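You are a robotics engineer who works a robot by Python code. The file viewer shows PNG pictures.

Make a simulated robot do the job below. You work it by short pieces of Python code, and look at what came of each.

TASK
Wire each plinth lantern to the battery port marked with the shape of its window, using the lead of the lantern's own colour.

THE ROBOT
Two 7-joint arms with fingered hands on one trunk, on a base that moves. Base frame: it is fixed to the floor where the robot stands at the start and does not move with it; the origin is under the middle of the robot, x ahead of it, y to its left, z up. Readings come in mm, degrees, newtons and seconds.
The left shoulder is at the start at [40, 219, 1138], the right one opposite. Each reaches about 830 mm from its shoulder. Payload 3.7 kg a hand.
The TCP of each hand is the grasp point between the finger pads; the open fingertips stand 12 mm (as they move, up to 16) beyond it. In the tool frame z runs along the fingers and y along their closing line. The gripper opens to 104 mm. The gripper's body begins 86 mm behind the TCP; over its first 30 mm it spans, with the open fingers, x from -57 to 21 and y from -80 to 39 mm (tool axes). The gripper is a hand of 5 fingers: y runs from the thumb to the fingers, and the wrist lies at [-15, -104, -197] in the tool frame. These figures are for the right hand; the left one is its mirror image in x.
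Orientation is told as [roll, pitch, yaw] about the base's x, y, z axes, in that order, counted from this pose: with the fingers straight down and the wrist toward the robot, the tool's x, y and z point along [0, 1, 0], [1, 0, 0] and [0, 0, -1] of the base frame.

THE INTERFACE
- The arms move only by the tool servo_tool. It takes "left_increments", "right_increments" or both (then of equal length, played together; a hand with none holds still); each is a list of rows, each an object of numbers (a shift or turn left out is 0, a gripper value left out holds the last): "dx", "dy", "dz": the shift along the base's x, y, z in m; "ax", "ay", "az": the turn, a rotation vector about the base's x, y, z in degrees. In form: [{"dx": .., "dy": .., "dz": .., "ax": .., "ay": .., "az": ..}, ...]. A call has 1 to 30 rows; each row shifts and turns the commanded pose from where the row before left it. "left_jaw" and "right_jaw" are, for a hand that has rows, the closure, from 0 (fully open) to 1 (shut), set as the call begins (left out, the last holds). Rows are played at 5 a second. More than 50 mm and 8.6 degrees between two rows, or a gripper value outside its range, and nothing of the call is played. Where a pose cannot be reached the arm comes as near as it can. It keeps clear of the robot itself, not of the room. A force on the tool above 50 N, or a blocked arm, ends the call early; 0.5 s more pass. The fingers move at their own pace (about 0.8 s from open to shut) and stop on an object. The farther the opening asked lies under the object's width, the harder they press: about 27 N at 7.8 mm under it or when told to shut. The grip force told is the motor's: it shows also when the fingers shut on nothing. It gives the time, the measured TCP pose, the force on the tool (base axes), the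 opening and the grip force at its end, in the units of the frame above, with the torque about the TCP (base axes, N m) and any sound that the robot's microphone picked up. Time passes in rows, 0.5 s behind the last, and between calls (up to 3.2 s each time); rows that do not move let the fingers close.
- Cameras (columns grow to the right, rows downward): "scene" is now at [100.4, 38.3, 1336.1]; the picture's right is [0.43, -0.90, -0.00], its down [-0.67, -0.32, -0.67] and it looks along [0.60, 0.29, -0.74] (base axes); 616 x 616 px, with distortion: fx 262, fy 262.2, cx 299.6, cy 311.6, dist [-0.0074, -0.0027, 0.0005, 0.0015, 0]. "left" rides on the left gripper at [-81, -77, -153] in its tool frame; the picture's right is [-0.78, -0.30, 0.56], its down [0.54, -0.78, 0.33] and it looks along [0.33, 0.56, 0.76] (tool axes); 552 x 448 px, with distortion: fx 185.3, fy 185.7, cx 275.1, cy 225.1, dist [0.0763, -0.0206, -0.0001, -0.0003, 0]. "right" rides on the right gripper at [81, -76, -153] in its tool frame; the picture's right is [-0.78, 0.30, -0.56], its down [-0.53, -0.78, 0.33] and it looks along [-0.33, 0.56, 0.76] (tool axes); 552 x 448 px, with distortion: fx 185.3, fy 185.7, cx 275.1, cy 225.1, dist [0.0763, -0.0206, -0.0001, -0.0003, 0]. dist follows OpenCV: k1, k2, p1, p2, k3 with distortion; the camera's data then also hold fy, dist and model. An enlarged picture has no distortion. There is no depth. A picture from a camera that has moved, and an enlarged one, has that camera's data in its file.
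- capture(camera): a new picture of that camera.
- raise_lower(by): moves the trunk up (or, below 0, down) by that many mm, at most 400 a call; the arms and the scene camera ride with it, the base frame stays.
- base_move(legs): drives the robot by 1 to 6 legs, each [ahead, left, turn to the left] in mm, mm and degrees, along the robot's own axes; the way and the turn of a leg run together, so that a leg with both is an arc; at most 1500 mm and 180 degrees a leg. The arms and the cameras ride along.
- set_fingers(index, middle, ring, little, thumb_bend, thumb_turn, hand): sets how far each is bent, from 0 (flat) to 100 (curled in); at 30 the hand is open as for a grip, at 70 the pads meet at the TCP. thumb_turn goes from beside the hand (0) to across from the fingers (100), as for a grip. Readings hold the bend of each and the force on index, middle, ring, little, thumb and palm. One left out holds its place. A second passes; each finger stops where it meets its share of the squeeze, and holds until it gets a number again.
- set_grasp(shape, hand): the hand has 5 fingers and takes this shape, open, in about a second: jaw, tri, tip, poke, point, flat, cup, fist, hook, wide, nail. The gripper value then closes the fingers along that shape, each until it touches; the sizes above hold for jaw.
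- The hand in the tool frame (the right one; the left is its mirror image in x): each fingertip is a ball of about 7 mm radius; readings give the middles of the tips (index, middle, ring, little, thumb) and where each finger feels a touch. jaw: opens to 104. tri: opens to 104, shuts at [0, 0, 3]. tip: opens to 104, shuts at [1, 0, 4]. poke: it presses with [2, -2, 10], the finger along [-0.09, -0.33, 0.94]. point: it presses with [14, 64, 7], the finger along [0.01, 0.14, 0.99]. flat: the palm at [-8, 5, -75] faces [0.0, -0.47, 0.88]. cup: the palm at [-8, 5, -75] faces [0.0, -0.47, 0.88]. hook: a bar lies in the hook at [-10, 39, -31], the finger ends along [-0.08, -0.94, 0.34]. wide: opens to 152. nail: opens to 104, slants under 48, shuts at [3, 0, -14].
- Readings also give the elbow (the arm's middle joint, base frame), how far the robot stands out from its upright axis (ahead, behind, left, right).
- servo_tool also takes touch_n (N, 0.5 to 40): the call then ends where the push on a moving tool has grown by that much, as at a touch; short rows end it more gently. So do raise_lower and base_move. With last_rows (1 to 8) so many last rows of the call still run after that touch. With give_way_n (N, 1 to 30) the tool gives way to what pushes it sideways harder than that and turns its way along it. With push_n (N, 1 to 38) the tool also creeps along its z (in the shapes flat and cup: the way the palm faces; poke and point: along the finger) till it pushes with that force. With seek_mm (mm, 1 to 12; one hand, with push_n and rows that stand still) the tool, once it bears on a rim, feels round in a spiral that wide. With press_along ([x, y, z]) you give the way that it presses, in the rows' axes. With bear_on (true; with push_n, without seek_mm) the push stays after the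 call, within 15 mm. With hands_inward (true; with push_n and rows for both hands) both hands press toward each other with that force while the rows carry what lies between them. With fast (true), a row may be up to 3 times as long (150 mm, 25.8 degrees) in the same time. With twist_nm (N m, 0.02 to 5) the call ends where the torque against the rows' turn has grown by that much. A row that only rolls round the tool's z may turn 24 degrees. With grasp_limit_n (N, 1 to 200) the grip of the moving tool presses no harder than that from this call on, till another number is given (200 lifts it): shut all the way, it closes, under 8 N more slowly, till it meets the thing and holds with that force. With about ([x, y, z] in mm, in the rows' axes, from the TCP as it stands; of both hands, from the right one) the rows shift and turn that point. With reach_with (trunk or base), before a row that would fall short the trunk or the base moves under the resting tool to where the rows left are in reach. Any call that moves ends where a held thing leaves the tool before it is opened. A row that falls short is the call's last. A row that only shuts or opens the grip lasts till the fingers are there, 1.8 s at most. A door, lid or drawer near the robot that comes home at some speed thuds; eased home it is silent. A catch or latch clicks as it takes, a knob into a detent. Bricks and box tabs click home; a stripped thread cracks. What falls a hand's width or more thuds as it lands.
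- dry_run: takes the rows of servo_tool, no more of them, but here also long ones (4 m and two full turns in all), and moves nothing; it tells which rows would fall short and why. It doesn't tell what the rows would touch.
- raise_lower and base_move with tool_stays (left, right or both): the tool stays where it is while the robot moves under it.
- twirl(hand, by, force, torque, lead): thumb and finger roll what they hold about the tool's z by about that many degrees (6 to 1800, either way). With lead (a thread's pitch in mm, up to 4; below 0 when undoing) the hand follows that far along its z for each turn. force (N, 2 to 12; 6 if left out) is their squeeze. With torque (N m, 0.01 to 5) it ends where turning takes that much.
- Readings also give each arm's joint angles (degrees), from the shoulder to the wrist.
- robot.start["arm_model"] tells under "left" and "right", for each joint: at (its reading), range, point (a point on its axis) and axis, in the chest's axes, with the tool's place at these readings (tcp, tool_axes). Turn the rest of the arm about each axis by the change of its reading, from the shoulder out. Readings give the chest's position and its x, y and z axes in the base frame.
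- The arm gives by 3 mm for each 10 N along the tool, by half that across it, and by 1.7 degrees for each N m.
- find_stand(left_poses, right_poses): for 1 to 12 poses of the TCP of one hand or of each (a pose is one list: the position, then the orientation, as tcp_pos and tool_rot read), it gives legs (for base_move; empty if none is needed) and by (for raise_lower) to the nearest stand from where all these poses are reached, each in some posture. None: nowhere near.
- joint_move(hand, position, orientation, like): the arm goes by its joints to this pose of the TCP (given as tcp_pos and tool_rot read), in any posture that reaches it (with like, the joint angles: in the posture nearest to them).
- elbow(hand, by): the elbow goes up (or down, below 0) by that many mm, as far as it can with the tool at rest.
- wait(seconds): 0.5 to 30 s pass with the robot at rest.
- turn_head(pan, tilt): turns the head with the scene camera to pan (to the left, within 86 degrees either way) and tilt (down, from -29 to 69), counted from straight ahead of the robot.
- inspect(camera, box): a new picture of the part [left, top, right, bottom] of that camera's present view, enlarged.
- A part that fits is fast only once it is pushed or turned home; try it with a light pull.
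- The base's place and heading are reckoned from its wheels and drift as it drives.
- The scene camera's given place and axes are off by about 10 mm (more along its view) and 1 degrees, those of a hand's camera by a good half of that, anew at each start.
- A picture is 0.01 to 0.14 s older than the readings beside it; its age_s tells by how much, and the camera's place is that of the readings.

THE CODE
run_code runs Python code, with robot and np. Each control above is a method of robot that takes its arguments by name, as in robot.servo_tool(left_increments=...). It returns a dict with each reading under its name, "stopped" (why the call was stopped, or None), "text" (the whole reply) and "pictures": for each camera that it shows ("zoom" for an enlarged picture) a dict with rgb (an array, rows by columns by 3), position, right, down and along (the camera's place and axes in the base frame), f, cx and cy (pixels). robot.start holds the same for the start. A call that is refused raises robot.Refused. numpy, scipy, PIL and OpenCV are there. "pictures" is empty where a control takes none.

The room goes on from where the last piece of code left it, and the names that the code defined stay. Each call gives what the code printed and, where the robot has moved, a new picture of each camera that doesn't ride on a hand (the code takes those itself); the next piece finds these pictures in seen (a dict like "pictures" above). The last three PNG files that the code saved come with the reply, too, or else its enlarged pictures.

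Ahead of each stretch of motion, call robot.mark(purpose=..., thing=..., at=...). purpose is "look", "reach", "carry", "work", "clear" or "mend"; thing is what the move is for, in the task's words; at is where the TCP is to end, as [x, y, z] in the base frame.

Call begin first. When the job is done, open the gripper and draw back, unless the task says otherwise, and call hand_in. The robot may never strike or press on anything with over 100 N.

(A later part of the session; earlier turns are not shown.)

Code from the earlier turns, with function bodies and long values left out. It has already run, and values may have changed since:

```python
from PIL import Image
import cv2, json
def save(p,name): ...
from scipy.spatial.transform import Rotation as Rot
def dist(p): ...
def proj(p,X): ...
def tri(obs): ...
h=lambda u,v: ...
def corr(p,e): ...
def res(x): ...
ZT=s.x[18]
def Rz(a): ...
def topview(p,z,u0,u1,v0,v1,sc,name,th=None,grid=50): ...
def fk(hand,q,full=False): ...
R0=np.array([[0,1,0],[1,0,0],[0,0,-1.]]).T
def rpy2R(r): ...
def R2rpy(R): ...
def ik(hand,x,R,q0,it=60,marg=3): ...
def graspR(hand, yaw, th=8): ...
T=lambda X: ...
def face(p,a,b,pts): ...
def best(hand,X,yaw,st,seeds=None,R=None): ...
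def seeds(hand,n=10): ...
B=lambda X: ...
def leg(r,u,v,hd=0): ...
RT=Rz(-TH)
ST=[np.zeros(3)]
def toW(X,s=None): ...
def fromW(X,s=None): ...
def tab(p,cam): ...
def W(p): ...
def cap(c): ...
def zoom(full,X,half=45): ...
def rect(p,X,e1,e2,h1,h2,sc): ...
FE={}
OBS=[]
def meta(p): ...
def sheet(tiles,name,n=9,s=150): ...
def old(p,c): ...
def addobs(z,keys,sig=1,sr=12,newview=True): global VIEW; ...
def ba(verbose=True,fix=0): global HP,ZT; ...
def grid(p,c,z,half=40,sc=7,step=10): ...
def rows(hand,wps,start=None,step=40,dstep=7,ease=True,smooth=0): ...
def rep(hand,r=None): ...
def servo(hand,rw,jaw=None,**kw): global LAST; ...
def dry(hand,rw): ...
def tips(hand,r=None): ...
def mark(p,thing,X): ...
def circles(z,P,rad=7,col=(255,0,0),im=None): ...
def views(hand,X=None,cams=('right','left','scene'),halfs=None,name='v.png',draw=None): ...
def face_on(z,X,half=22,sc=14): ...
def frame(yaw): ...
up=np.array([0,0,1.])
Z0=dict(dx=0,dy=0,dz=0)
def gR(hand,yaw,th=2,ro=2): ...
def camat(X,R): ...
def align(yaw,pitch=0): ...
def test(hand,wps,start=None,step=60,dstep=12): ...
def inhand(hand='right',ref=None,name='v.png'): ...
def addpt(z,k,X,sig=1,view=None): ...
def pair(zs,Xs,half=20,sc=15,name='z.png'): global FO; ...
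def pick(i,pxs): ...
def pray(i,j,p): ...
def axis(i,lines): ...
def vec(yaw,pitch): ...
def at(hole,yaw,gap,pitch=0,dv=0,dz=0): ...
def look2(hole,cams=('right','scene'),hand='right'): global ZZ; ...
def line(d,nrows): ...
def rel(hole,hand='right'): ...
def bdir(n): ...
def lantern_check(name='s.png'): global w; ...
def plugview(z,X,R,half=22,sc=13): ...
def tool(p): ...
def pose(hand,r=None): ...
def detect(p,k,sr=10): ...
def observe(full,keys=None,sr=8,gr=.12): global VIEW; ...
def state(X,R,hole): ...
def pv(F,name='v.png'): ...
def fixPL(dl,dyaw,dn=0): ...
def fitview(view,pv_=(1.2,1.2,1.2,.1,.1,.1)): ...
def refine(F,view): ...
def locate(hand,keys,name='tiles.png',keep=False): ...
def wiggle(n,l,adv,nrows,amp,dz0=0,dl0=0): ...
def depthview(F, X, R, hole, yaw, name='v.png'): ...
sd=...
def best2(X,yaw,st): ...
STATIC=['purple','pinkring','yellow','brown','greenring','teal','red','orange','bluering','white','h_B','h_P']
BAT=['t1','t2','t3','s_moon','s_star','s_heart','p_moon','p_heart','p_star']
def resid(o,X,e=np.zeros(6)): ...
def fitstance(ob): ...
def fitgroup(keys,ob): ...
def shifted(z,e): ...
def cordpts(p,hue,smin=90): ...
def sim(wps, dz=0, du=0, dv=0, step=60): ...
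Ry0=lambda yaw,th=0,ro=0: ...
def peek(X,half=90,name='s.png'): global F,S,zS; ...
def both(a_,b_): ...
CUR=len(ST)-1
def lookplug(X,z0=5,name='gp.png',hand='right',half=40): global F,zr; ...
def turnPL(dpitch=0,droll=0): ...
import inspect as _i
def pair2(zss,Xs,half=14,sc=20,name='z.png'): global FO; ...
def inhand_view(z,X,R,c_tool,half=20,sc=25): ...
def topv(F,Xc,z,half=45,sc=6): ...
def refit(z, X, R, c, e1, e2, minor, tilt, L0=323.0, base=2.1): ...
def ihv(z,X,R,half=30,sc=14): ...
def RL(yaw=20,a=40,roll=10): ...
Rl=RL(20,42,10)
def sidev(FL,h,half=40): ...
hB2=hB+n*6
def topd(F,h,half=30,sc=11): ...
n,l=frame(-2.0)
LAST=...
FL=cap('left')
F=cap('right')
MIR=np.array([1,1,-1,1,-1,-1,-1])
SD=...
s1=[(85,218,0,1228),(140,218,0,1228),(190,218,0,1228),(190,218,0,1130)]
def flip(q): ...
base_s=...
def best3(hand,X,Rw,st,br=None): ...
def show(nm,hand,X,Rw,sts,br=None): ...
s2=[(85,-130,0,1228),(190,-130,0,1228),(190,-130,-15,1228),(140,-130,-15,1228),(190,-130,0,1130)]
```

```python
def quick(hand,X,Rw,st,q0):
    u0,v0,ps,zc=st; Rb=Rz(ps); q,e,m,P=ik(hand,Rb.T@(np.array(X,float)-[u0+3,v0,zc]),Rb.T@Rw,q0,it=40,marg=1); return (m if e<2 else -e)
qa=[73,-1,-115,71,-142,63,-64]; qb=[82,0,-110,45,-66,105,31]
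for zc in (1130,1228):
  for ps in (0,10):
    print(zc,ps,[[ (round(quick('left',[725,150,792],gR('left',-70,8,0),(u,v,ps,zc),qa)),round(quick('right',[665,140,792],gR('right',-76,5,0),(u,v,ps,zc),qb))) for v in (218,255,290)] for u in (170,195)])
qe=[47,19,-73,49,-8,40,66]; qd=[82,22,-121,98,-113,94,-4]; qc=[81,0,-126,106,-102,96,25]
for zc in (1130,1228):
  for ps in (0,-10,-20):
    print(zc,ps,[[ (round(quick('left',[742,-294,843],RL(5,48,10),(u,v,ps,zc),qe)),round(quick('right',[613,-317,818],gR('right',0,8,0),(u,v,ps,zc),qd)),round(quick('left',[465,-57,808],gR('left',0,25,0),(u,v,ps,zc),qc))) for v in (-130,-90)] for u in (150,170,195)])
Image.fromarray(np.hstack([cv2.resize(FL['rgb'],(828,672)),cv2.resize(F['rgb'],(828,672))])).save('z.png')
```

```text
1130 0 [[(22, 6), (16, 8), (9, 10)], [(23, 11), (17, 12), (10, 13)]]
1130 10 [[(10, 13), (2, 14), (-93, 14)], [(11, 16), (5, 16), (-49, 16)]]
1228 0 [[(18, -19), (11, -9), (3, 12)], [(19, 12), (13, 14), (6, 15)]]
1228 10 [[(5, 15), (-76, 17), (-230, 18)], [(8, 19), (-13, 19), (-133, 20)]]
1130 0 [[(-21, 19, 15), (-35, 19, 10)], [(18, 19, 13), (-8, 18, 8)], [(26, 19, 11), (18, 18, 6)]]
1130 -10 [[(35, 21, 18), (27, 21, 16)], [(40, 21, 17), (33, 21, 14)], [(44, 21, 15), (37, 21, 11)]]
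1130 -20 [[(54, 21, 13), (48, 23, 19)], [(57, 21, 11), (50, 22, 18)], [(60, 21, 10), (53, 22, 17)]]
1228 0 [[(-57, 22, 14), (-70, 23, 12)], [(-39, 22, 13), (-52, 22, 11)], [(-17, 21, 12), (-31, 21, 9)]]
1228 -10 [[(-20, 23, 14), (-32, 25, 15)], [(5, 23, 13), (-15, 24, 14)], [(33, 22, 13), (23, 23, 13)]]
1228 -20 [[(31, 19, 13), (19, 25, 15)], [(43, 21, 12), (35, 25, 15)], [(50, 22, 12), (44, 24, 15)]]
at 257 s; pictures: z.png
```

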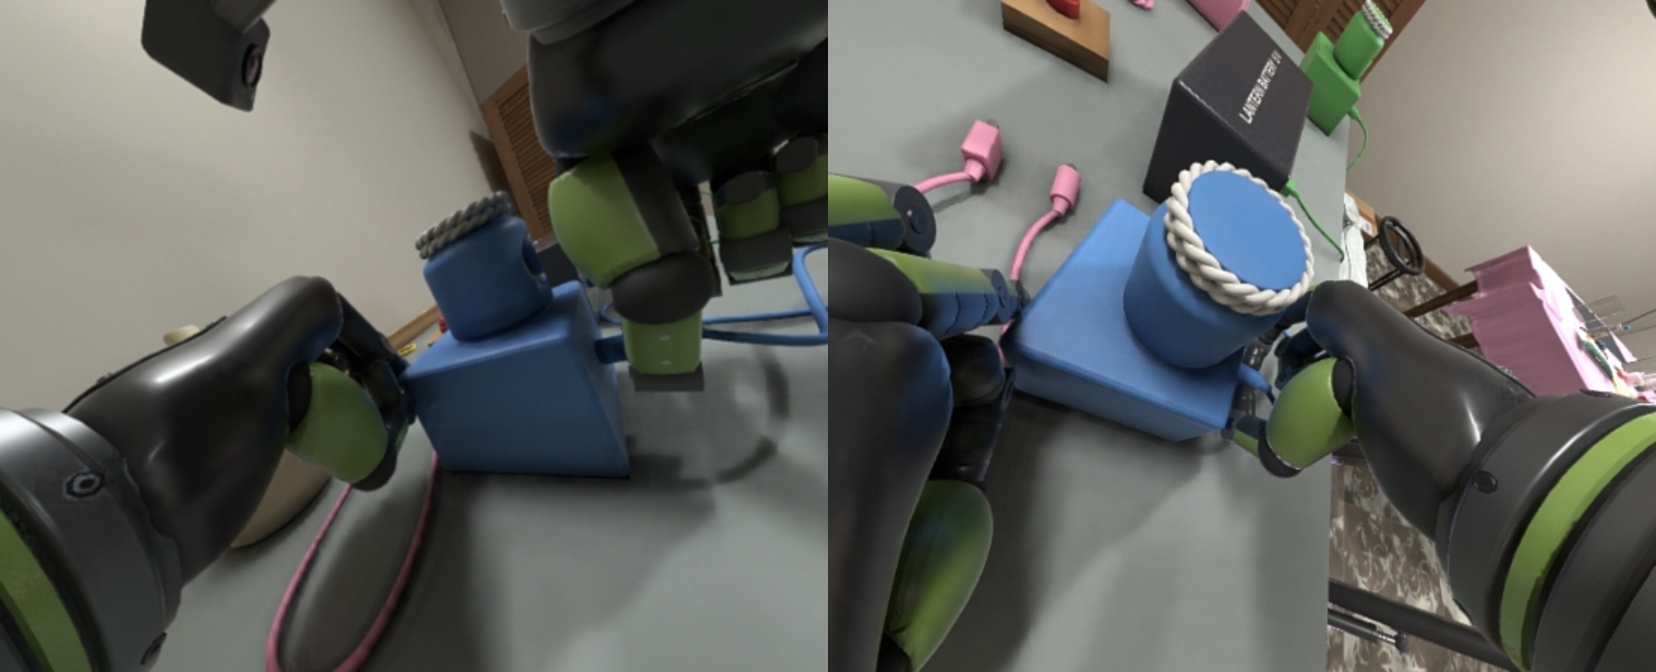

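```python
zp=zoom(F,[672,145,806],60); PZ0=zp
Image.fromarray(np.hstack([grid(zp,(675,150),ZT+6.5,50,9),grid(zp,(675,150),ZT+17,50,9)])).save('z.png'); print(W(F)['position'])
```

```text
[574.73 290.95 976.52]
at 257 s; pictures: z.png
```

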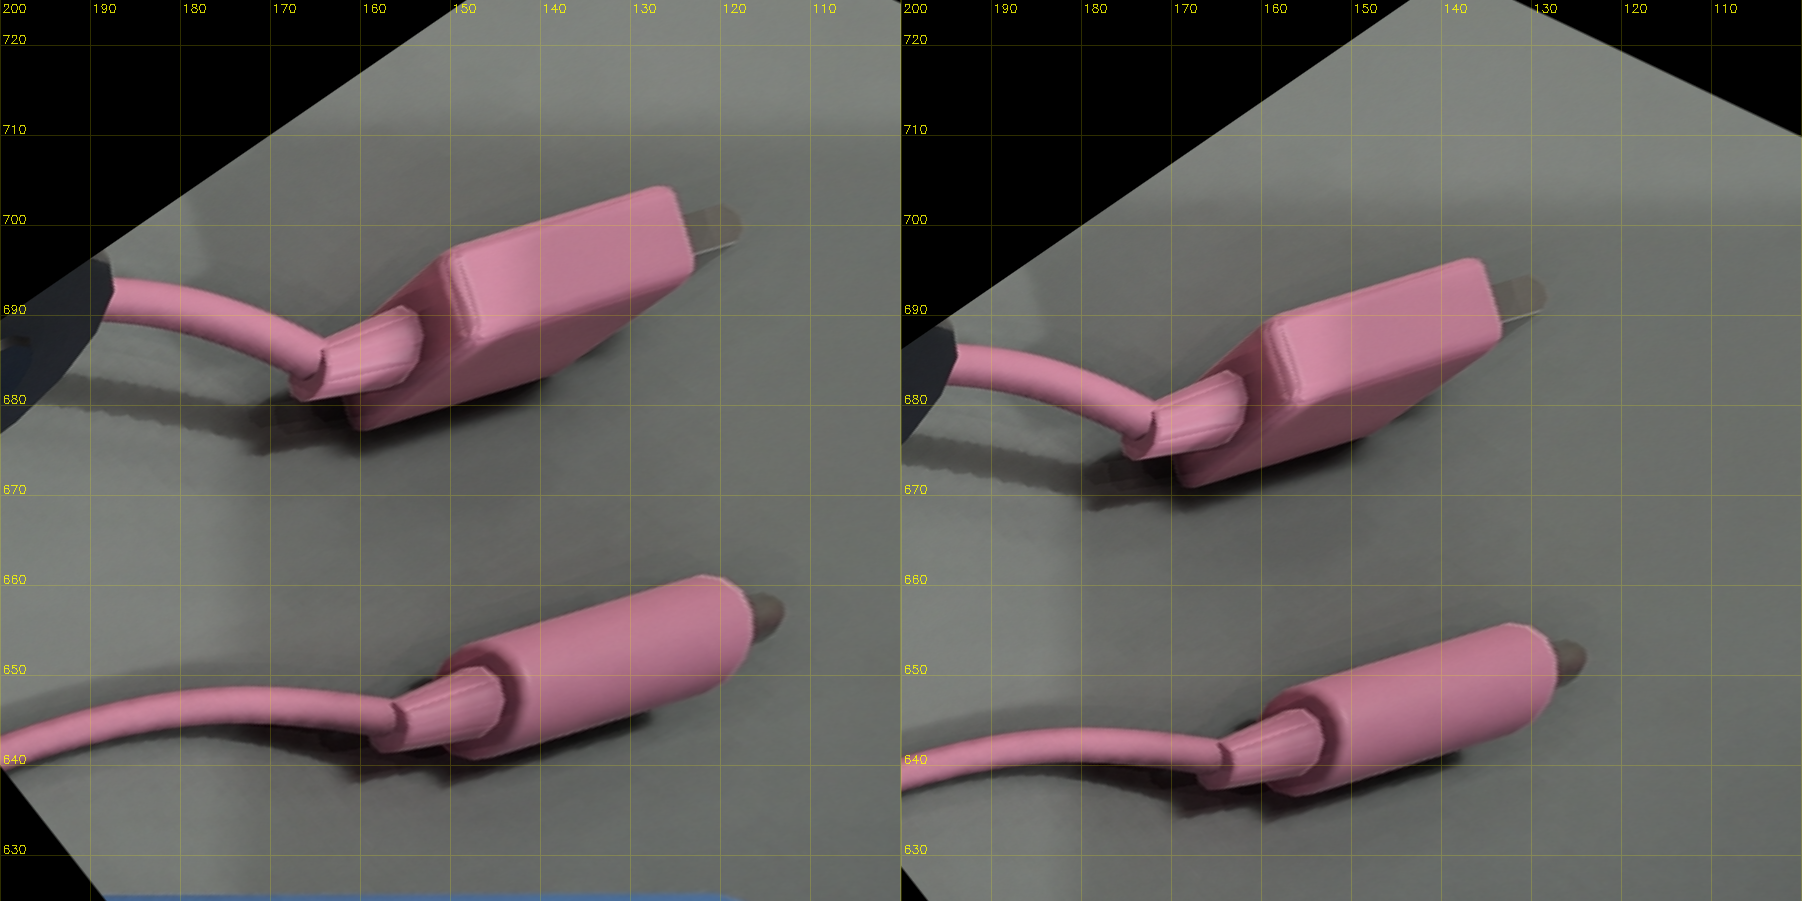

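```python
X,R=pose('right'); XL,RLc=pose('left')
wR=[(X+[-4,0,25],R),(X+[-22,-15,85],R),([480,90,975],Ry0(-12,5)),([510,-60,1000],Ry0(-30,5))]
wL=[([628,285,865],Rl),([590,350,930],Rl),([530,370,1060],RL(35,45,5))]
test('right',wR); test('left',wL)
st=(85,218,0,1228)
q=np.array(LAST['left_joint angles'])
for x,Rr in wL: q,e,m,P=ik('left',np.array(x)-[88,218,1228],Rr,q,it=9,marg=1); print(q.round(0),round(e,1))
st=(198,225,1228); Hov=(np.array([660,175,1060.]),gR('left',-72,0,0))
qe_,e,m,P=ik('left',Hov[0]-st,Hov[1],qa,it=40,marg=1); print(qe_.round(0),e,m)
for t in np.linspace(0,1,11):
    x,Rr,P,A=fk('left',q*(1-t)+qe_*t,True); print(round(t,1),(x+st).round(0),'z',Rr[:,2].round(1),'cam',(x+st+Rr@[-81,-77,-153]).round(0),'wrist',(P[5]+st).round(0),'elb',(P[3]+st).round(0))
```

```text
7 every row is in reach
5 every row is in reach
[ 28.  17. -19.  59. 111. -64. -85.] 0.0
[ 21.  29. -14.  79. 114. -65. -72.] 0.0
[  8.  49.  -6. 121.  99. -40. -35.] 0.0
[ 113.    2. -108.   98. -104.   84.  -65.] 7.279509460923746e-13 24.82164898026552
0.0 [ 640.  377. 1060.] z [ 0.4 -0.6 -0.7] cam [ 484.  467. 1121.] wrist [ 535.  564. 1124.] elb [ 286.  682. 1023.]
0.1 [ 710.  361. 1091.] z [ 0.7 -0.5 -0.6] cam [ 531.  422. 1099.] wrist [ 560.  522. 1129.] elb [ 328.  661. 1015.]
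0.2 [ 752.  329. 1154.] z [ 0.9 -0.3 -0.3] cam [ 579.  377. 1094.] wrist [ 582.  475. 1143.] elb [ 374.  639. 1018.]
0.3 [ 751.  277. 1234.] z [ 0.9 -0.3  0.1] cam [ 621.  331. 1108.] wrist [ 597.  422. 1163.] elb [ 420.  615. 1032.]
0.4 [ 703.  206. 1304.] z [ 0.8 -0.4  0.5] cam [ 651.  283. 1139.] wrist [ 603.  369. 1187.] elb [ 462.  591. 1057.]
0.5 [ 617.  130. 1333.] z [ 0.4 -0.5  0.8] cam [ 661.  231. 1179.] wrist [ 601.  317. 1211.] elb [ 499.  565. 1093.]
0.6 [ 522.   67. 1301.] z [-0.1 -0.7  0.7] cam [ 650.  178. 1216.] wrist [ 591.  268. 1231.] elb [ 527.  539. 1137.]
0.7 [ 461.   38. 1213.] z [-0.6 -0.8  0.3] cam [ 626.  129. 1236.] wrist [ 577.  227. 1244.] elb [ 545.  513. 1187.]
0.8 [ 468.   52. 1107.] z [-0.7 -0.7 -0.2] cam [ 602.   92. 1235.] wrist [ 564.  194. 1252.] elb [ 553.  487. 1240.]
0.9 [ 546.  105. 1041.] z [-0.5 -0.4 -0.8] cam [ 595.   74. 1221.] wrist [ 556.  170. 1254.] elb [ 548.  461. 1295.]
1.0 [ 660.  175. 1060.] z [ 0. -0. -1.] cam [ 612.   74. 1213.] wrist [ 556.  157. 1257.] elb [ 533.  435. 1347.]
at 257 s; pictures: scene
```

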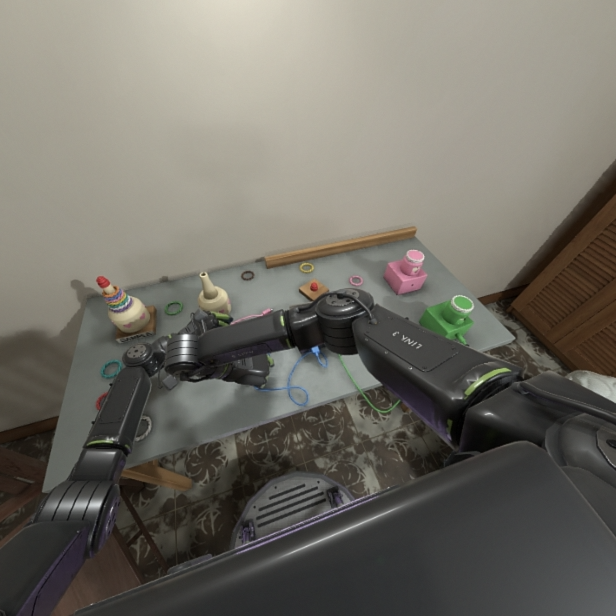

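```python
st=np.array([198,225,1228.])
Hov=(np.array([665,165,1010.]),gR('left',-72,0,0))
for qs in ([73,-1,-115,71,-142,63,-64],[60,0,-90,90,-150,80,-80]):
    qe_,e,m,P=ik('left',Hov[0]-st,Hov[1],qs,it=9,marg=1); print(qe_.round(0),round(e,1),round(m))
for qm in ([45,30,-50,95,40,-55,-80],[55,30,-70,90,20,-45,-80],[50,35,-60,100,0,-50,-70]):
    qm=np.array(qm,float); print(qm)
    for t in np.linspace(0,1,7):
        x,Rr,P,A=fk('left',qm*(1-t)+qe_*t,True); print(' ',round(t,1),(x+st).round(0),'z',Rr[:,2].round(1),'y',Rr[:,1].round(1),'cam',(x+st+Rr@[-81,-77,-153]).round(0),'wrist',(P[5]+st).round(0),'elb',(P[3]+st).round(0))
```

```text
[  96.    2. -101.   96. -119.   93.  -67.] 0.0 22
[  78.    2.  -82.   96. -138.  109.  -79.] 0.0 6
[ 45.  30. -50.  95.  40. -55. -80.]
  0.0 [811. 334. 945.] z [ 0.9  0.1 -0.5] y [-0.1 -0.9 -0.4] cam [646. 416. 989.] wrist [ 656.  392. 1095.] elb [ 447.  590. 1038.]
  0.2 [ 856.  251. 1106.] z [ 1.  -0.1  0.3] y [ 0.1 -0.9 -0.5] cam [ 723.  365. 1035.] wrist [ 654.  345. 1118.] elb [ 472.  565. 1051.]
  0.3 [ 768.  134. 1228.] z [ 0.5 -0.4  0.8] y [ 0.1 -0.8 -0.5] cam [ 753.  292. 1124.] wrist [ 645.  299. 1140.] elb [ 495.  541. 1068.]
  0.5 [ 619.   40. 1219.] z [-0.2 -0.7  0.6] y [ 0.2 -0.7 -0.7] cam [ 718.  200. 1198.] wrist [ 631.  256. 1162.] elb [ 514.  515. 1089.]
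  0.7 [ 535.   21. 1102.] z [-0.7 -0.7 -0. ] y [ 0.4 -0.4 -0.8] cam [ 652.  120. 1214.] wrist [ 611.  216. 1181.] elb [ 530.  489. 1113.]
  0.8 [572.  78. 998.] z [-0.5 -0.4 -0.7] y [ 0.8 -0.  -0.6] cam [ 611.   74. 1183.] wrist [ 588.  179. 1197.] elb [ 542.  463. 1139.]
  1.0 [ 665.  165. 1010.] z [ 0. -0. -1.] y [1.  0.3 0. ] cam [ 617.   64. 1163.] wrist [ 561.  147. 1207.] elb [ 550.  438. 1167.]
[ 55.  30. -70.  90.  20. -45. -80.]
  0.0 [851. 321. 957.] z [ 1.   0.1 -0.1] y [-0.  -0.7 -0.8] cam [689. 416. 977.] wrist [ 659.  358. 1064.] elb [ 475.  587. 1071.]
  0.2 [ 840.  193. 1099.] z [ 0.8 -0.3  0.5] y [ 0.1 -0.7 -0.7] cam [ 747.  348. 1041.] wrist [ 654.  318. 1090.] elb [ 493.  563. 1082.]
  0.3 [ 726.   78. 1171.] z [ 0.2 -0.7  0.7] y [ 0.2 -0.6 -0.7] cam [ 752.  259. 1122.] wrist [ 645.  279. 1117.] elb [ 510.  539. 1095.]
  0.5 [ 598.   21. 1136.] z [-0.4 -0.8  0.4] y [ 0.3 -0.5 -0.8] cam [ 706.  171. 1177.] wrist [ 631.  242. 1142.] elb [ 525.  514. 1110.]
  0.7 [ 545.   34. 1042.] z [-0.7 -0.7 -0.2] y [ 0.5 -0.2 -0.8] cam [ 647.  106. 1185.] wrist [ 612.  208. 1166.] elb [ 536.  489. 1128.]
  0.8 [588.  94. 980.] z [-0.5 -0.4 -0.8] y [ 0.8  0.1 -0.5] cam [ 614.   72. 1167.] wrist [ 588.  176. 1188.] elb [ 544.  463. 1147.]
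  1.0 [ 665.  165. 1010.] z [ 0. -0. -1.] y [1.  0.3 0. ] cam [ 617.   64. 1163.] wrist [ 561.  147. 1207.] elb [ 550.  438. 1167.]
[ 50.  35. -60. 100.   0. -50. -70.]
  0.0 [ 854.  384. 1046.] z [0.9 0.3 0.2] y [ 0.3 -0.7 -0.7] cam [ 678.  449. 1018.] wrist [ 636.  387. 1098.] elb [ 451.  612. 1063.]
  0.2 [ 828.  241. 1169.] z [ 0.8 -0.2  0.6] y [ 0.3 -0.7 -0.6] cam [ 733.  380. 1082.] wrist [ 636.  344. 1117.] elb [ 476.  585. 1071.]
  0.3 [ 720.  111. 1214.] z [ 0.2 -0.6  0.7] y [ 0.3 -0.7 -0.7] cam [ 738.  290. 1156.] wrist [ 631.  301. 1137.] elb [ 498.  557. 1084.]
  0.5 [ 605.   36. 1161.] z [-0.4 -0.9  0.4] y [ 0.4 -0.5 -0.8] cam [ 698.  196. 1202.] wrist [ 621.  259. 1157.] elb [ 517.  528. 1101.]
  0.7 [ 559.   35. 1058.] z [-0.6 -0.8 -0.2] y [ 0.6 -0.2 -0.8] cam [ 646.  121. 1203.] wrist [ 606.  219. 1176.] elb [ 532.  498. 1121.]
  0.8 [597.  90. 989.] z [-0.4 -0.4 -0.8] y [ 0.9  0.1 -0.5] cam [ 616.   78. 1177.] wrist [ 585.  182. 1193.] elb [ 543.  468. 1143.]
  1.0 [ 665.  165. 1010.] z [ 0. -0. -1.] y [1.  0.3 0. ] cam [ 617.   64. 1163.] wrist [ 561.  147. 1207.] elb [ 550.  438. 1167.]
at 257 s; pictures: none, as the robot has not moved
```

```python
X,R=pose('right'); XL,RLc=pose('left')
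wR=[(X+[-3,0,25],R),(X+[-22,-15,85],R),([485,70,970],Ry0(-14,5)),([515,-90,1000],Ry0(-35,5))]
wL=[([628,285,865],Rl),([590,355,930],Rl),([545,400,1050],RL(20,30,5))]
mark('clear','blue lead round plug and blue lantern',wR[-1][0])
rR=[Z0]*3+rows('right',wR,step=34,dstep=6,smooth=1); rL=rows('left',wL,step=22,dstep=6,smooth=1)
N=max(len(rR),len(rL)); rR+=[Z0]*(N-len(rR)); rL+=[Z0]*(N-len(rL)); print(N)
LAST=robot.servo_tool(right_increments=rR,left_increments=rL,right_jaw=.7); rep('right'); rep('left')
S=cap('scene'); save(zoom(S,[520,150,830],85),'z.png')
```

```text
16
t 261.9 stop None | right X [ 512.66  -89.16 1001.02] yaw -35.2 lean 5.1 roll -0.1 F [0.35 0.09 0.3 ] open 31.3 grip 0.2
   q [109.7, 41.0, -122.7, 101.3, -83.2, 105.4, 0.9] elbow [ 362. -198. 1300.] ff [0.0, 0.1, 0.0, 0.0, 0.1, 0.0]
    ["left joints allow a turn about the tool's z of: [130.0, -50.0]", "right joints allow a turn about the tool's z of: [190.0, -150.0]"]
t 261.9 stop None | left X [ 547.83  399.67 1051.94] yaw -160.0 lean 5.2 roll 59.4 F [ 0.13  0.38 -0.1 ] open 0.2 grip 0.1
   q [12.4, 35.6, 0.8, 97.5, 125.2, -64.7, -66.9] elbow [204. 625. 982.] ff [0.0, 0.0, 0.1, 0.0, 0.1, 0.0]
    ["left joints allow a turn about the tool's z of: [130.0, -50.0]", "right joints allow a turn about the tool's z of: [190.0, -150.0]"]
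at 262 s; pictures: scene, z.png
```

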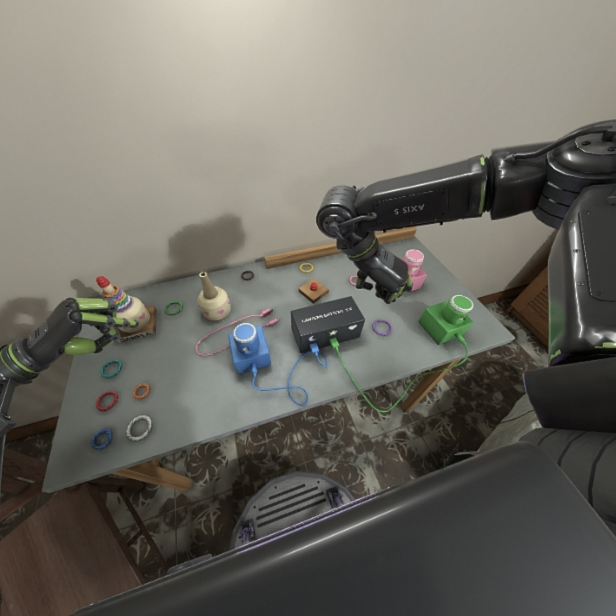

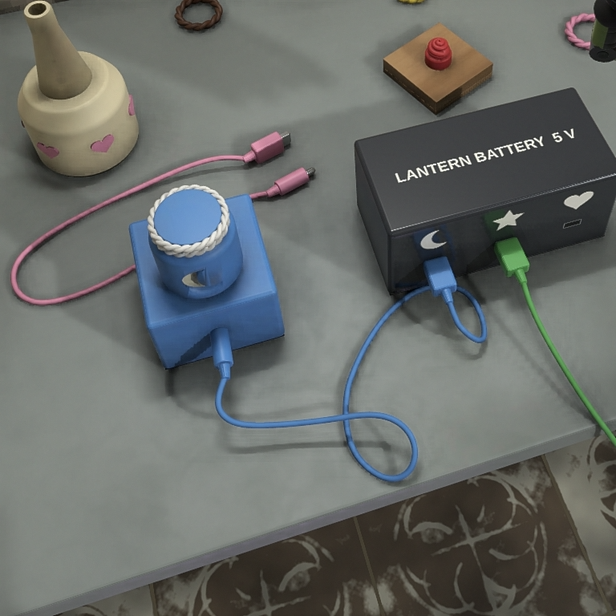

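```python
if 'h_B' in STATIC: STATIC.remove('h_B')
n0=len(OBS); t=observe(S,['t1','t2','t3','s_moon','s_star','s_heart','p_heart'],sr=10); Fr=cap('right'); t+=observe(Fr,['t1','t2','t3'],sr=10); sheet(t,'tiles.png')
fitgroup(BAT,OBS[n0:]); del OBS[n0:]; print(FE['p_heart']['X'])
st=np.array([88,218,1228.]); q=np.array(LAST['left_joint angles'])
Hov=(np.array([560,310,1040.]),gR('left',-72,0,0))
qe_,e,m,P=ik('left',Hov[0]-st,Hov[1],[85,25,-95,100,-130,90,-75],it=9,marg=1); print(qe_.round(0),round(e,1),round(m))
for t in np.linspace(0,1,11):
    x,Rr,P,A=fk('left',q*(1-t)+qe_*t,True); print(' ',round(t,1),(x+st).round(0),'z',Rr[:,2].round(1),'cam',(x+st+Rr@[-81,-77,-153]).round(0),'wrist',(P[5]+st).round(0),'elb',(P[3]+st).round(0))
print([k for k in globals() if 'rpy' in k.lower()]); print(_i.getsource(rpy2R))
zv=zoom(S,[745,130,830],75); Image.fromarray(grid(zv,(730,130),ZT,190,2)).save('z.png')
```

```text
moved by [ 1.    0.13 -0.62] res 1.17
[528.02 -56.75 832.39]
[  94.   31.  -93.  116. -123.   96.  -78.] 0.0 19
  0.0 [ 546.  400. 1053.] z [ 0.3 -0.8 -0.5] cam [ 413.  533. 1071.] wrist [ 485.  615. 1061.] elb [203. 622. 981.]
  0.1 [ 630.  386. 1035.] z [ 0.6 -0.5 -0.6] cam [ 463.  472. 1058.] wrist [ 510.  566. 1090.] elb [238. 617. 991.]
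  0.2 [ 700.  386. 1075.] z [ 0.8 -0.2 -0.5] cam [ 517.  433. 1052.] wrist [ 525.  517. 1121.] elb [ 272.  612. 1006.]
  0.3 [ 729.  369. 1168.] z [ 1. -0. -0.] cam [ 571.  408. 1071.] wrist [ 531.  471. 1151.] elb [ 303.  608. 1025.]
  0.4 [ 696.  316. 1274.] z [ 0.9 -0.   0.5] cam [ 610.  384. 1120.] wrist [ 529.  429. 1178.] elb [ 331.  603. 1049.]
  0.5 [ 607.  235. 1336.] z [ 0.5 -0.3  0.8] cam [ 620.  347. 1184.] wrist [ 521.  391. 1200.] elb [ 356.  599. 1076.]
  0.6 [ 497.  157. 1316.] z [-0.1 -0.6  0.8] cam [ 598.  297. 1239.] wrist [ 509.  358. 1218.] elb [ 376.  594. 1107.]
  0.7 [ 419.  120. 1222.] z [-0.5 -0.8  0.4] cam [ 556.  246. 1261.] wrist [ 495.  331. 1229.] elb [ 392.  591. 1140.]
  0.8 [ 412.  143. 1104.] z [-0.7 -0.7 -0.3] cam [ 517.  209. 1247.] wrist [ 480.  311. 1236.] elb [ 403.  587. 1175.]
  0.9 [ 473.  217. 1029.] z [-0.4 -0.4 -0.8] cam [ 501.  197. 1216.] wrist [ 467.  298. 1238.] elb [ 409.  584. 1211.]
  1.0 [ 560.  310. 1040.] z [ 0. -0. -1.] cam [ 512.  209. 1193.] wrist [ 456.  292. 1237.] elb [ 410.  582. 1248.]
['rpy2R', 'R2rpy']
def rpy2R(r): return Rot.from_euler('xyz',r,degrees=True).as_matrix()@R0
at 262 s; pictures: tiles.png, z.png
```

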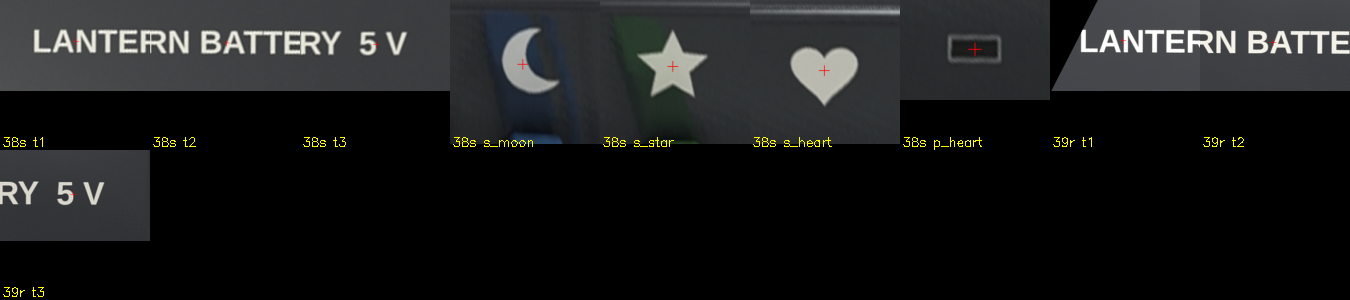

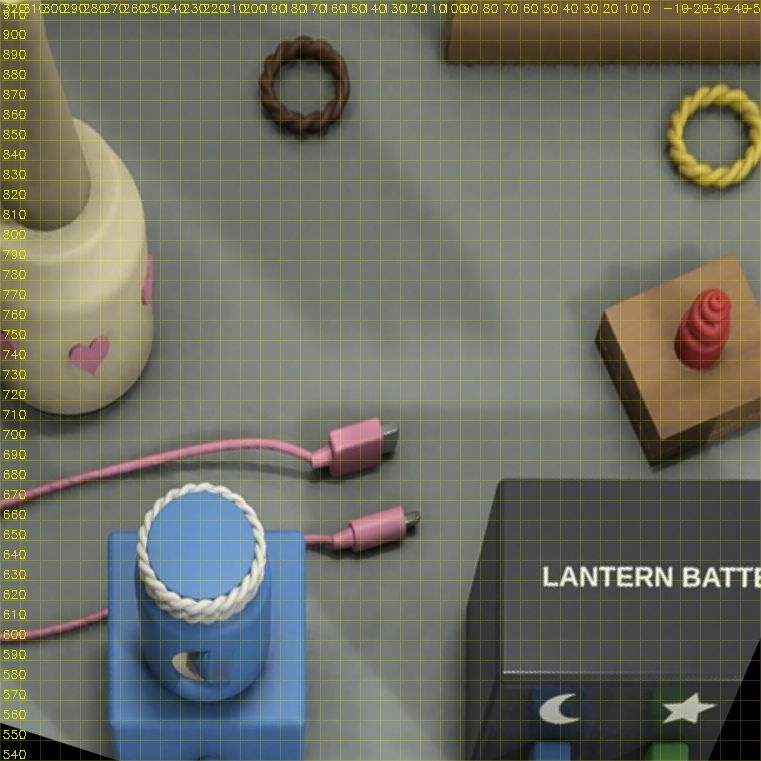

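```python
def jm(hand,Xw,Rw,like):
    global LAST
    Rb=RT.T@Rz(-ST[CUR][2])@Rw; o=[float(v) for v in Rot.from_matrix(Rb@R0.T).as_euler('xyz',degrees=True)]
    LAST=robot.joint_move(hand=hand,position=[float(v) for v in B(fromW(Xw))],orientation=o,like=[float(v) for v in like]); rep(hand)
mark('reach','pink lead flat plug',Hov[0])
try: jm('left',Hov[0],Hov[1],qe_)
except robot.Refused as e: print('refused',e)
```

```text
t 268.7 stop None | left X [ 558.66  309.81 1037.85] yaw -71.8 lean -0.1 roll -0.0 F [-0.73 -0.91 -0.1 ] open 0.2 grip 0.0
   q [95.6, 30.6, -93.7, 116.1, -122.1, 95.8, -77.5] elbow [ 410.  582. 1248.] ff [0.0, 0.1, 0.0, 0.0, 0.0, 0.0]
at 269 s; pictures: scene
```

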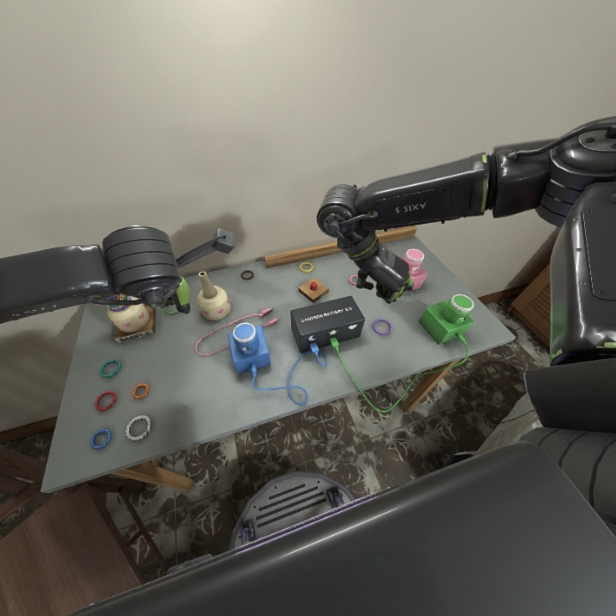

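```python
mark('reach','pink lead flat plug',[668,315,1040])
def drive(u,v,hd=0):
    global LAST,CUR,S
    LAST=robot.base_move(legs=[leg(LAST,u,v,hd)]); print(LAST['stopped'],LAST['robot x, y, heading'],LAST['time'])
    ST.append(ST[CUR].copy()); CUR=len(ST)-1
    S=cap('scene'); n0=len(OBS); t=observe(S,STATIC+['t1','t2','t3'],sr=12); fitstance(OBS[n0:]); del OBS[n0:]; sheet(t,'tiles.png')
drive(195,225)
rep('left'); rep('right')
```

```text
None [117.8, 281.3, 18.1] 270.6
stance [-2.99  0.99  0.23] [('s', 'purple', 0.3), ('s', 'pinkring', 0.4), ('s', 'yellow', 0.3), ('s', 'brown', 0.4), ('s', 'greenring', 0.4), ('s', 'teal', 0.3), ('s', 'red', 0.1), ('s', 'orange', 0.1), ('s', 'bluering', 0.2), ('s', 'white', 0.7), ('s', 'h_P', 0.5), ('s', 't1', 0.2), ('s', 't2', 0.1), ('s', 't3', 0.0)]
t 270.6 stop None | left X [ 670.77  314.54 1036.81] yaw -72.0 lean -0.2 roll -0.2 F [ 0.03 -0.54 -0.1 ] open 0.2 grip 0.0
   q [95.6, 30.5, -93.6, 116.1, -122.0, 95.8, -77.5] elbow [ 524.  589. 1251.] ff [0.0, 0.0, 0.0, 0.0, 0.0, 0.0]
t 270.6 stop None | right X [620.63 -84.86 999.96] yaw -35.2 lean 4.8 roll -0.1 F [-0.35 -0.41  1.3 ] open 31.3 grip 0.0
   q [110.5, 41.1, -123.3, 101.9, -82.7, 105.2, 1.0] elbow [ 473. -193. 1303.] ff [0.1, 0.0, 0.1, 0.0, 0.1, 0.1]
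at 271 s; pictures: scene, tiles.png
```

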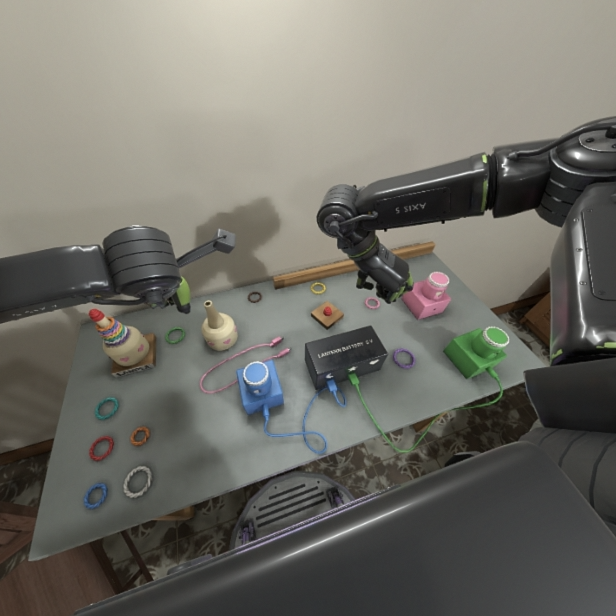

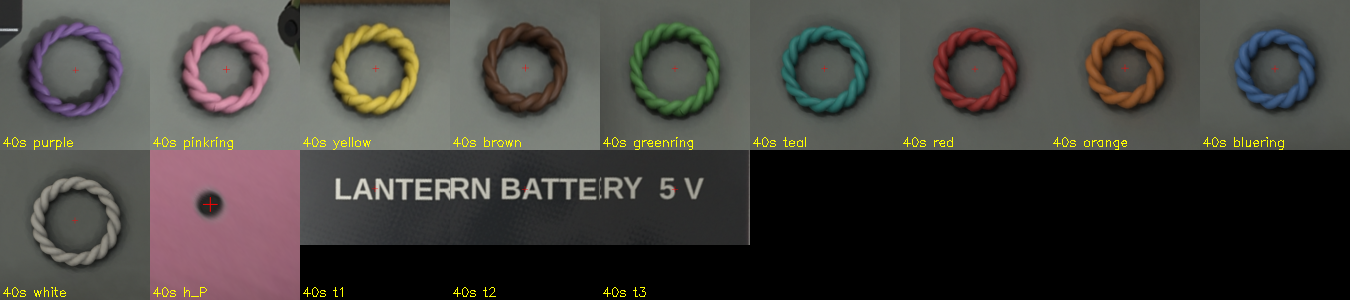

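```python
Rp=gR('left',-72.4,0,0); ballT=np.array([-2.3,3.9,3.8]); mU=frame(17.6)[0]; cU=np.array([688.4,146.,ZT])
b0=cU-mU*18+up*13; Xp=b0-Rp@ballT
wps=[([668,200,975],Rp),(Xp+[0,0,70],Rp),(Xp+[0,0,28],Rp)]
test('left',wps+[(Xp,Rp),(Xp+mU*35,Rp)])
mark('reach','pink lead flat plug',Xp)
servo('left',rows('left',wps,step=32,dstep=7,smooth=1)+[Z0])
FL=cap('left'); zl=zoom(FL,cU+up*10,55); S=cap('scene'); zs=zoom(S,cU+up*15,50); tl=tips('left')
Image.fromarray(np.hstack([grid(zl,(678,143),ZT+17,40,7),cv2.resize(circles(zl,np.array([tl[0],b0])),(690,561)),cv2.resize(circles(zs,np.array([tl[0],b0])),(561,561))])).save('z.png'); print(tl[0]-b0)
```

```text
6 every row is in reach
t 273.9 stop None | left X [666.26 140.98 845.51] yaw -72.5 lean -0.3 roll 0.1 F [-0.13  0.25 -0.6 ] open 0.2 grip 0.0
   q [69.6, -2.2, -100.2, 82.0, -144.9, 90.2, -70.5] elbow [ 536.  408. 1114.] ff [0.0, 0.0, 0.0, 0.0, 0.1, 0.1]
    ["left joints allow a turn about the tool's z of: [80.0, -50.0]"]
[-4.61 -2.38 29.57]
at 274 s; pictures: scene, z.png
```

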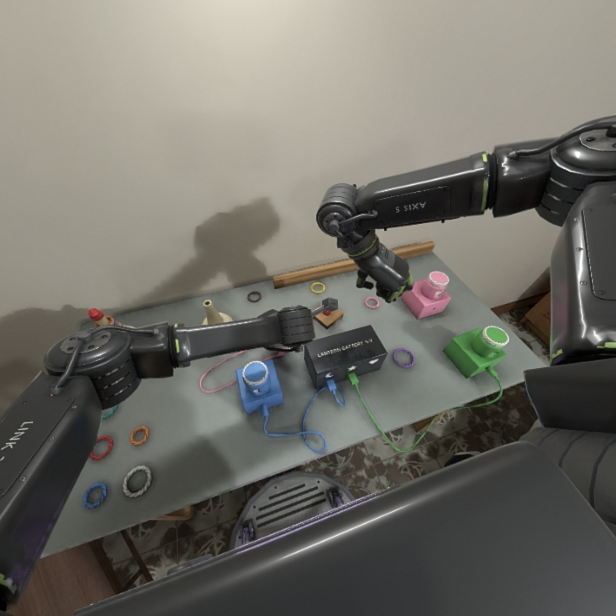

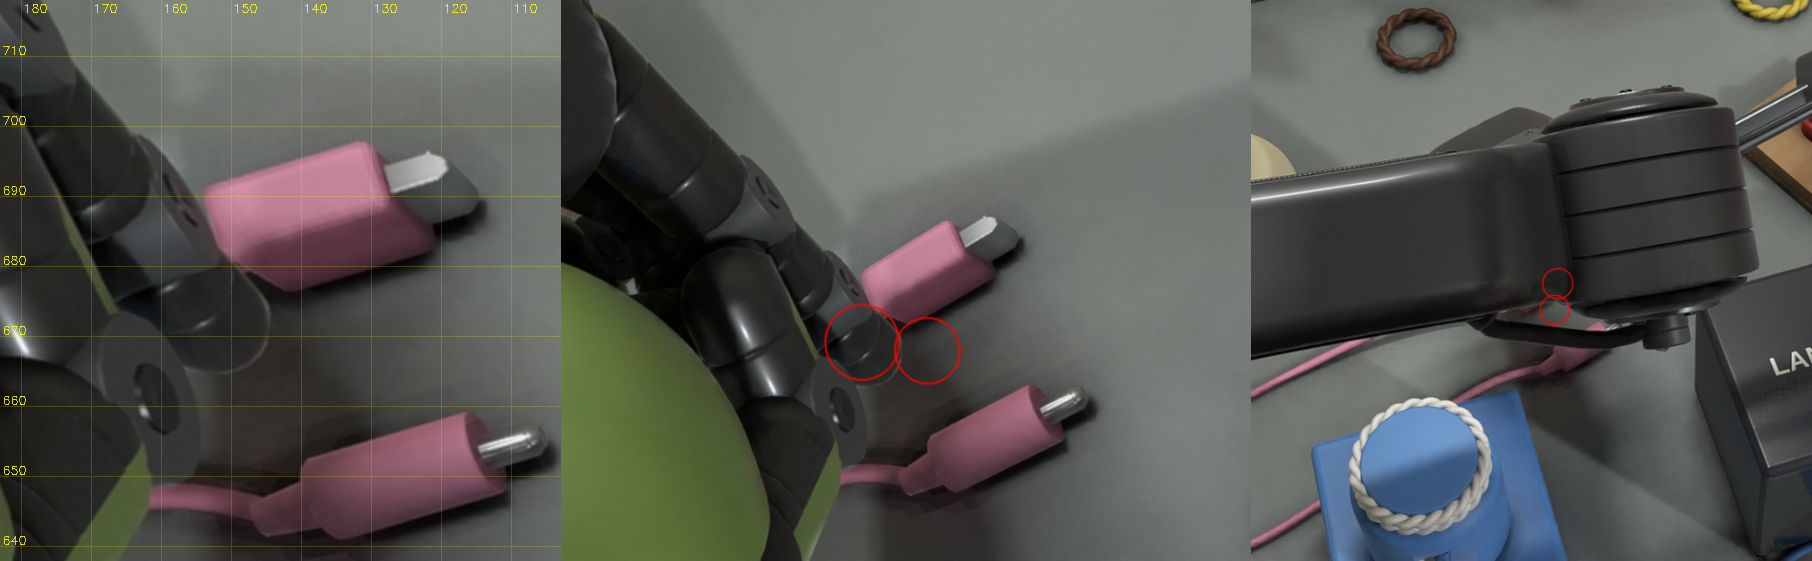

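```python
XL,RLc=tool(FL); X1_=XL+[4,-1,-29.5]
mark('work','pink lead flat plug: tip it flat',X1_+mU*34)
rw=rows('left',[(XL+[4,-1,-15],Rp),(X1_,Rp)],step=12,ease=False)+line(mU*34-up*2.5,7)+[Z0]
servo('left',rw,touch_n=5)
FL=cap('left'); zl=zoom(FL,cU+mU*25+up*8,60); tl=tips('left')
Image.fromarray(np.hstack([grid(zl,(700,143),ZT+10,55,6),cv2.resize(circles(zl,np.array([tl[0]])),(813,661))])).save('z.png'); print(tl[0])
```

```text
t 276.9 stop None | left X [702.21 151.93 813.48] yaw -72.5 lean 0.1 roll -0.3 F [-0.63  0.   -0.7 ] open 0.2 grip 0.0
   q [65.2, -2.1, -97.8, 72.1, -149.1, 82.8, -76.7] elbow [ 528.  411. 1090.] ff [0.1, 0.0, 0.1, 0.1, 0.0, 0.1]
    ["left joints allow a turn about the tool's z of: [70.0, -40.0]"]
[702.56 149.1  810.49]
at 277 s; pictures: scene, z.png
```

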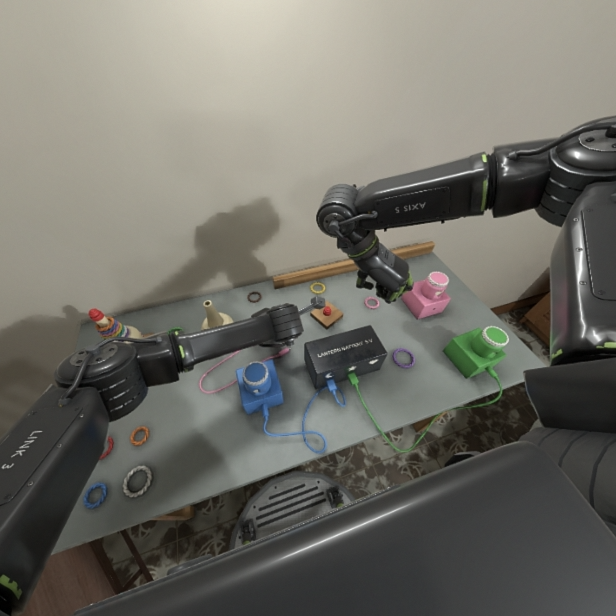

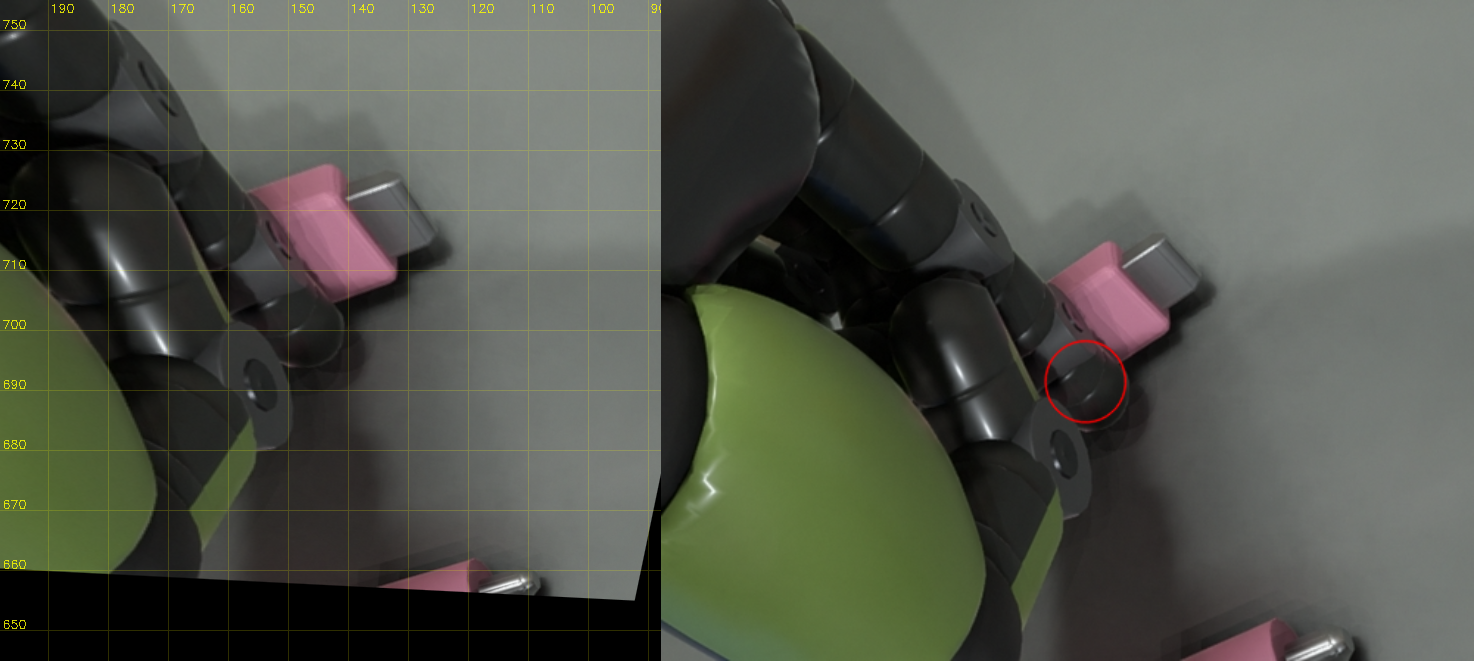

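```python
rw=line(mU*5+up*5,2)+line(mU*6+up*3.5,2)+line(mU*9-up*1.5,3)+[Z0]
servo('left',rw,touch_n=4)
FL=cap('left'); zl=zoom(FL,cU+mU*40+up*8,60); tl=tips('left')
Image.fromarray(np.hstack([grid(zl,(715,148),ZT+10,55,6),cv2.resize(circles(zl,np.array([tl[0]])),(813,661))])).save('z.png'); print(tl[0])
```

```text
t 278.7 stop None | left X [722.3  157.18 820.85] yaw -72.4 lean 0.2 roll -0.2 F [0.13 0.38 0.2 ] open 0.2 grip 0.0
   q [66.5, -2.0, -97.1, 69.5, -147.7, 80.8, -79.2] elbow [ 528.  413. 1099.] ff [0.4, 0.1, 0.0, 0.1, 0.0, 0.0]
    ["left joints allow a turn about the tool's z of: [70.0, -40.0]", 'left_touch: [[-5.3, 3.5, 11.2], -, -, -, -]']
[724.92 154.85 818.15]
at 279 s; pictures: scene, z.png
```

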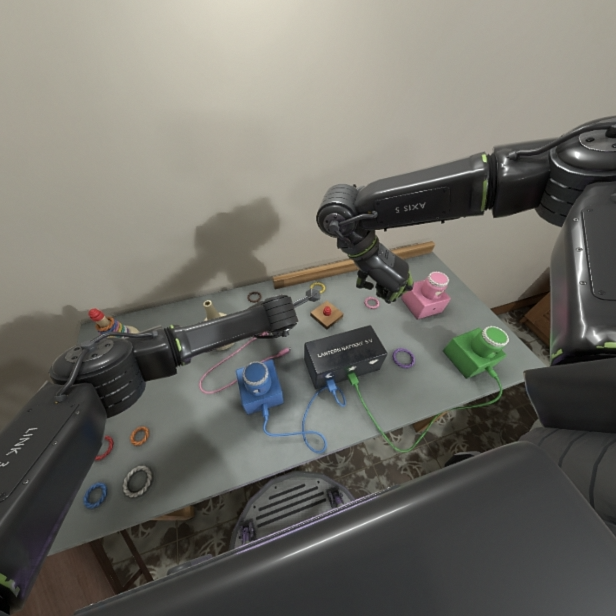

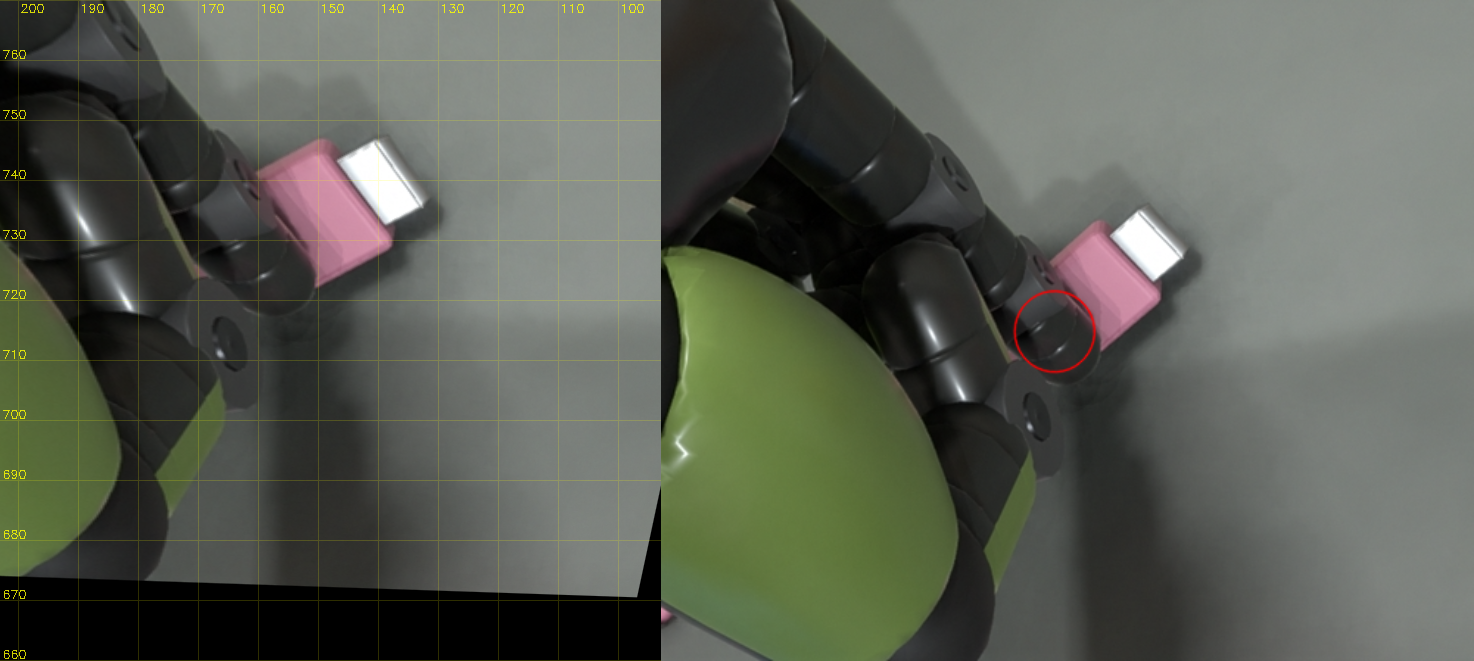

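```python
mU2=frame(25)[0]
rw=line(mU2*4-up*2.2,3)+[Z0]*5
servo('left',rw)
FL=cap('left'); zl=zoom(FL,cU+mU*40+up*8,60); tl=tips('left'); F=cap('right'); zr=zoom(F,[690,200,805],60)
Image.fromarray(np.hstack([grid(zl,(715,148),ZT+10,55,6),cv2.resize(zr['rgb'],(813,661))])).save('z.png'); print(tl[0])
```

```text
t 280.7 stop None | left X [725.95 159.06 819.12] yaw -72.5 lean 0.1 roll -0.2 F [-1.14 -0.56  4.6 ] open 0.2 grip 0.0
   q [66.5, -2.0, -97.1, 68.5, -147.7, 80.0, -79.7] elbow [ 528.  413. 1099.] ff [3.9, 0.1, 0.1, 0.0, 0.0, 0.0]
    ["left joints allow a turn about the tool's z of: [70.0, -40.0]", 'left_mean force: [-0.96, -1.04, 3.23]', 'left_touch: [[-5.2, 2.0, 10.5], -, -, -, -]', 'right_mean force: [-0.34, 0.01, 0.11]']
[725.47 155.24 816.83]
at 281 s; pictures: scene, z.png
```

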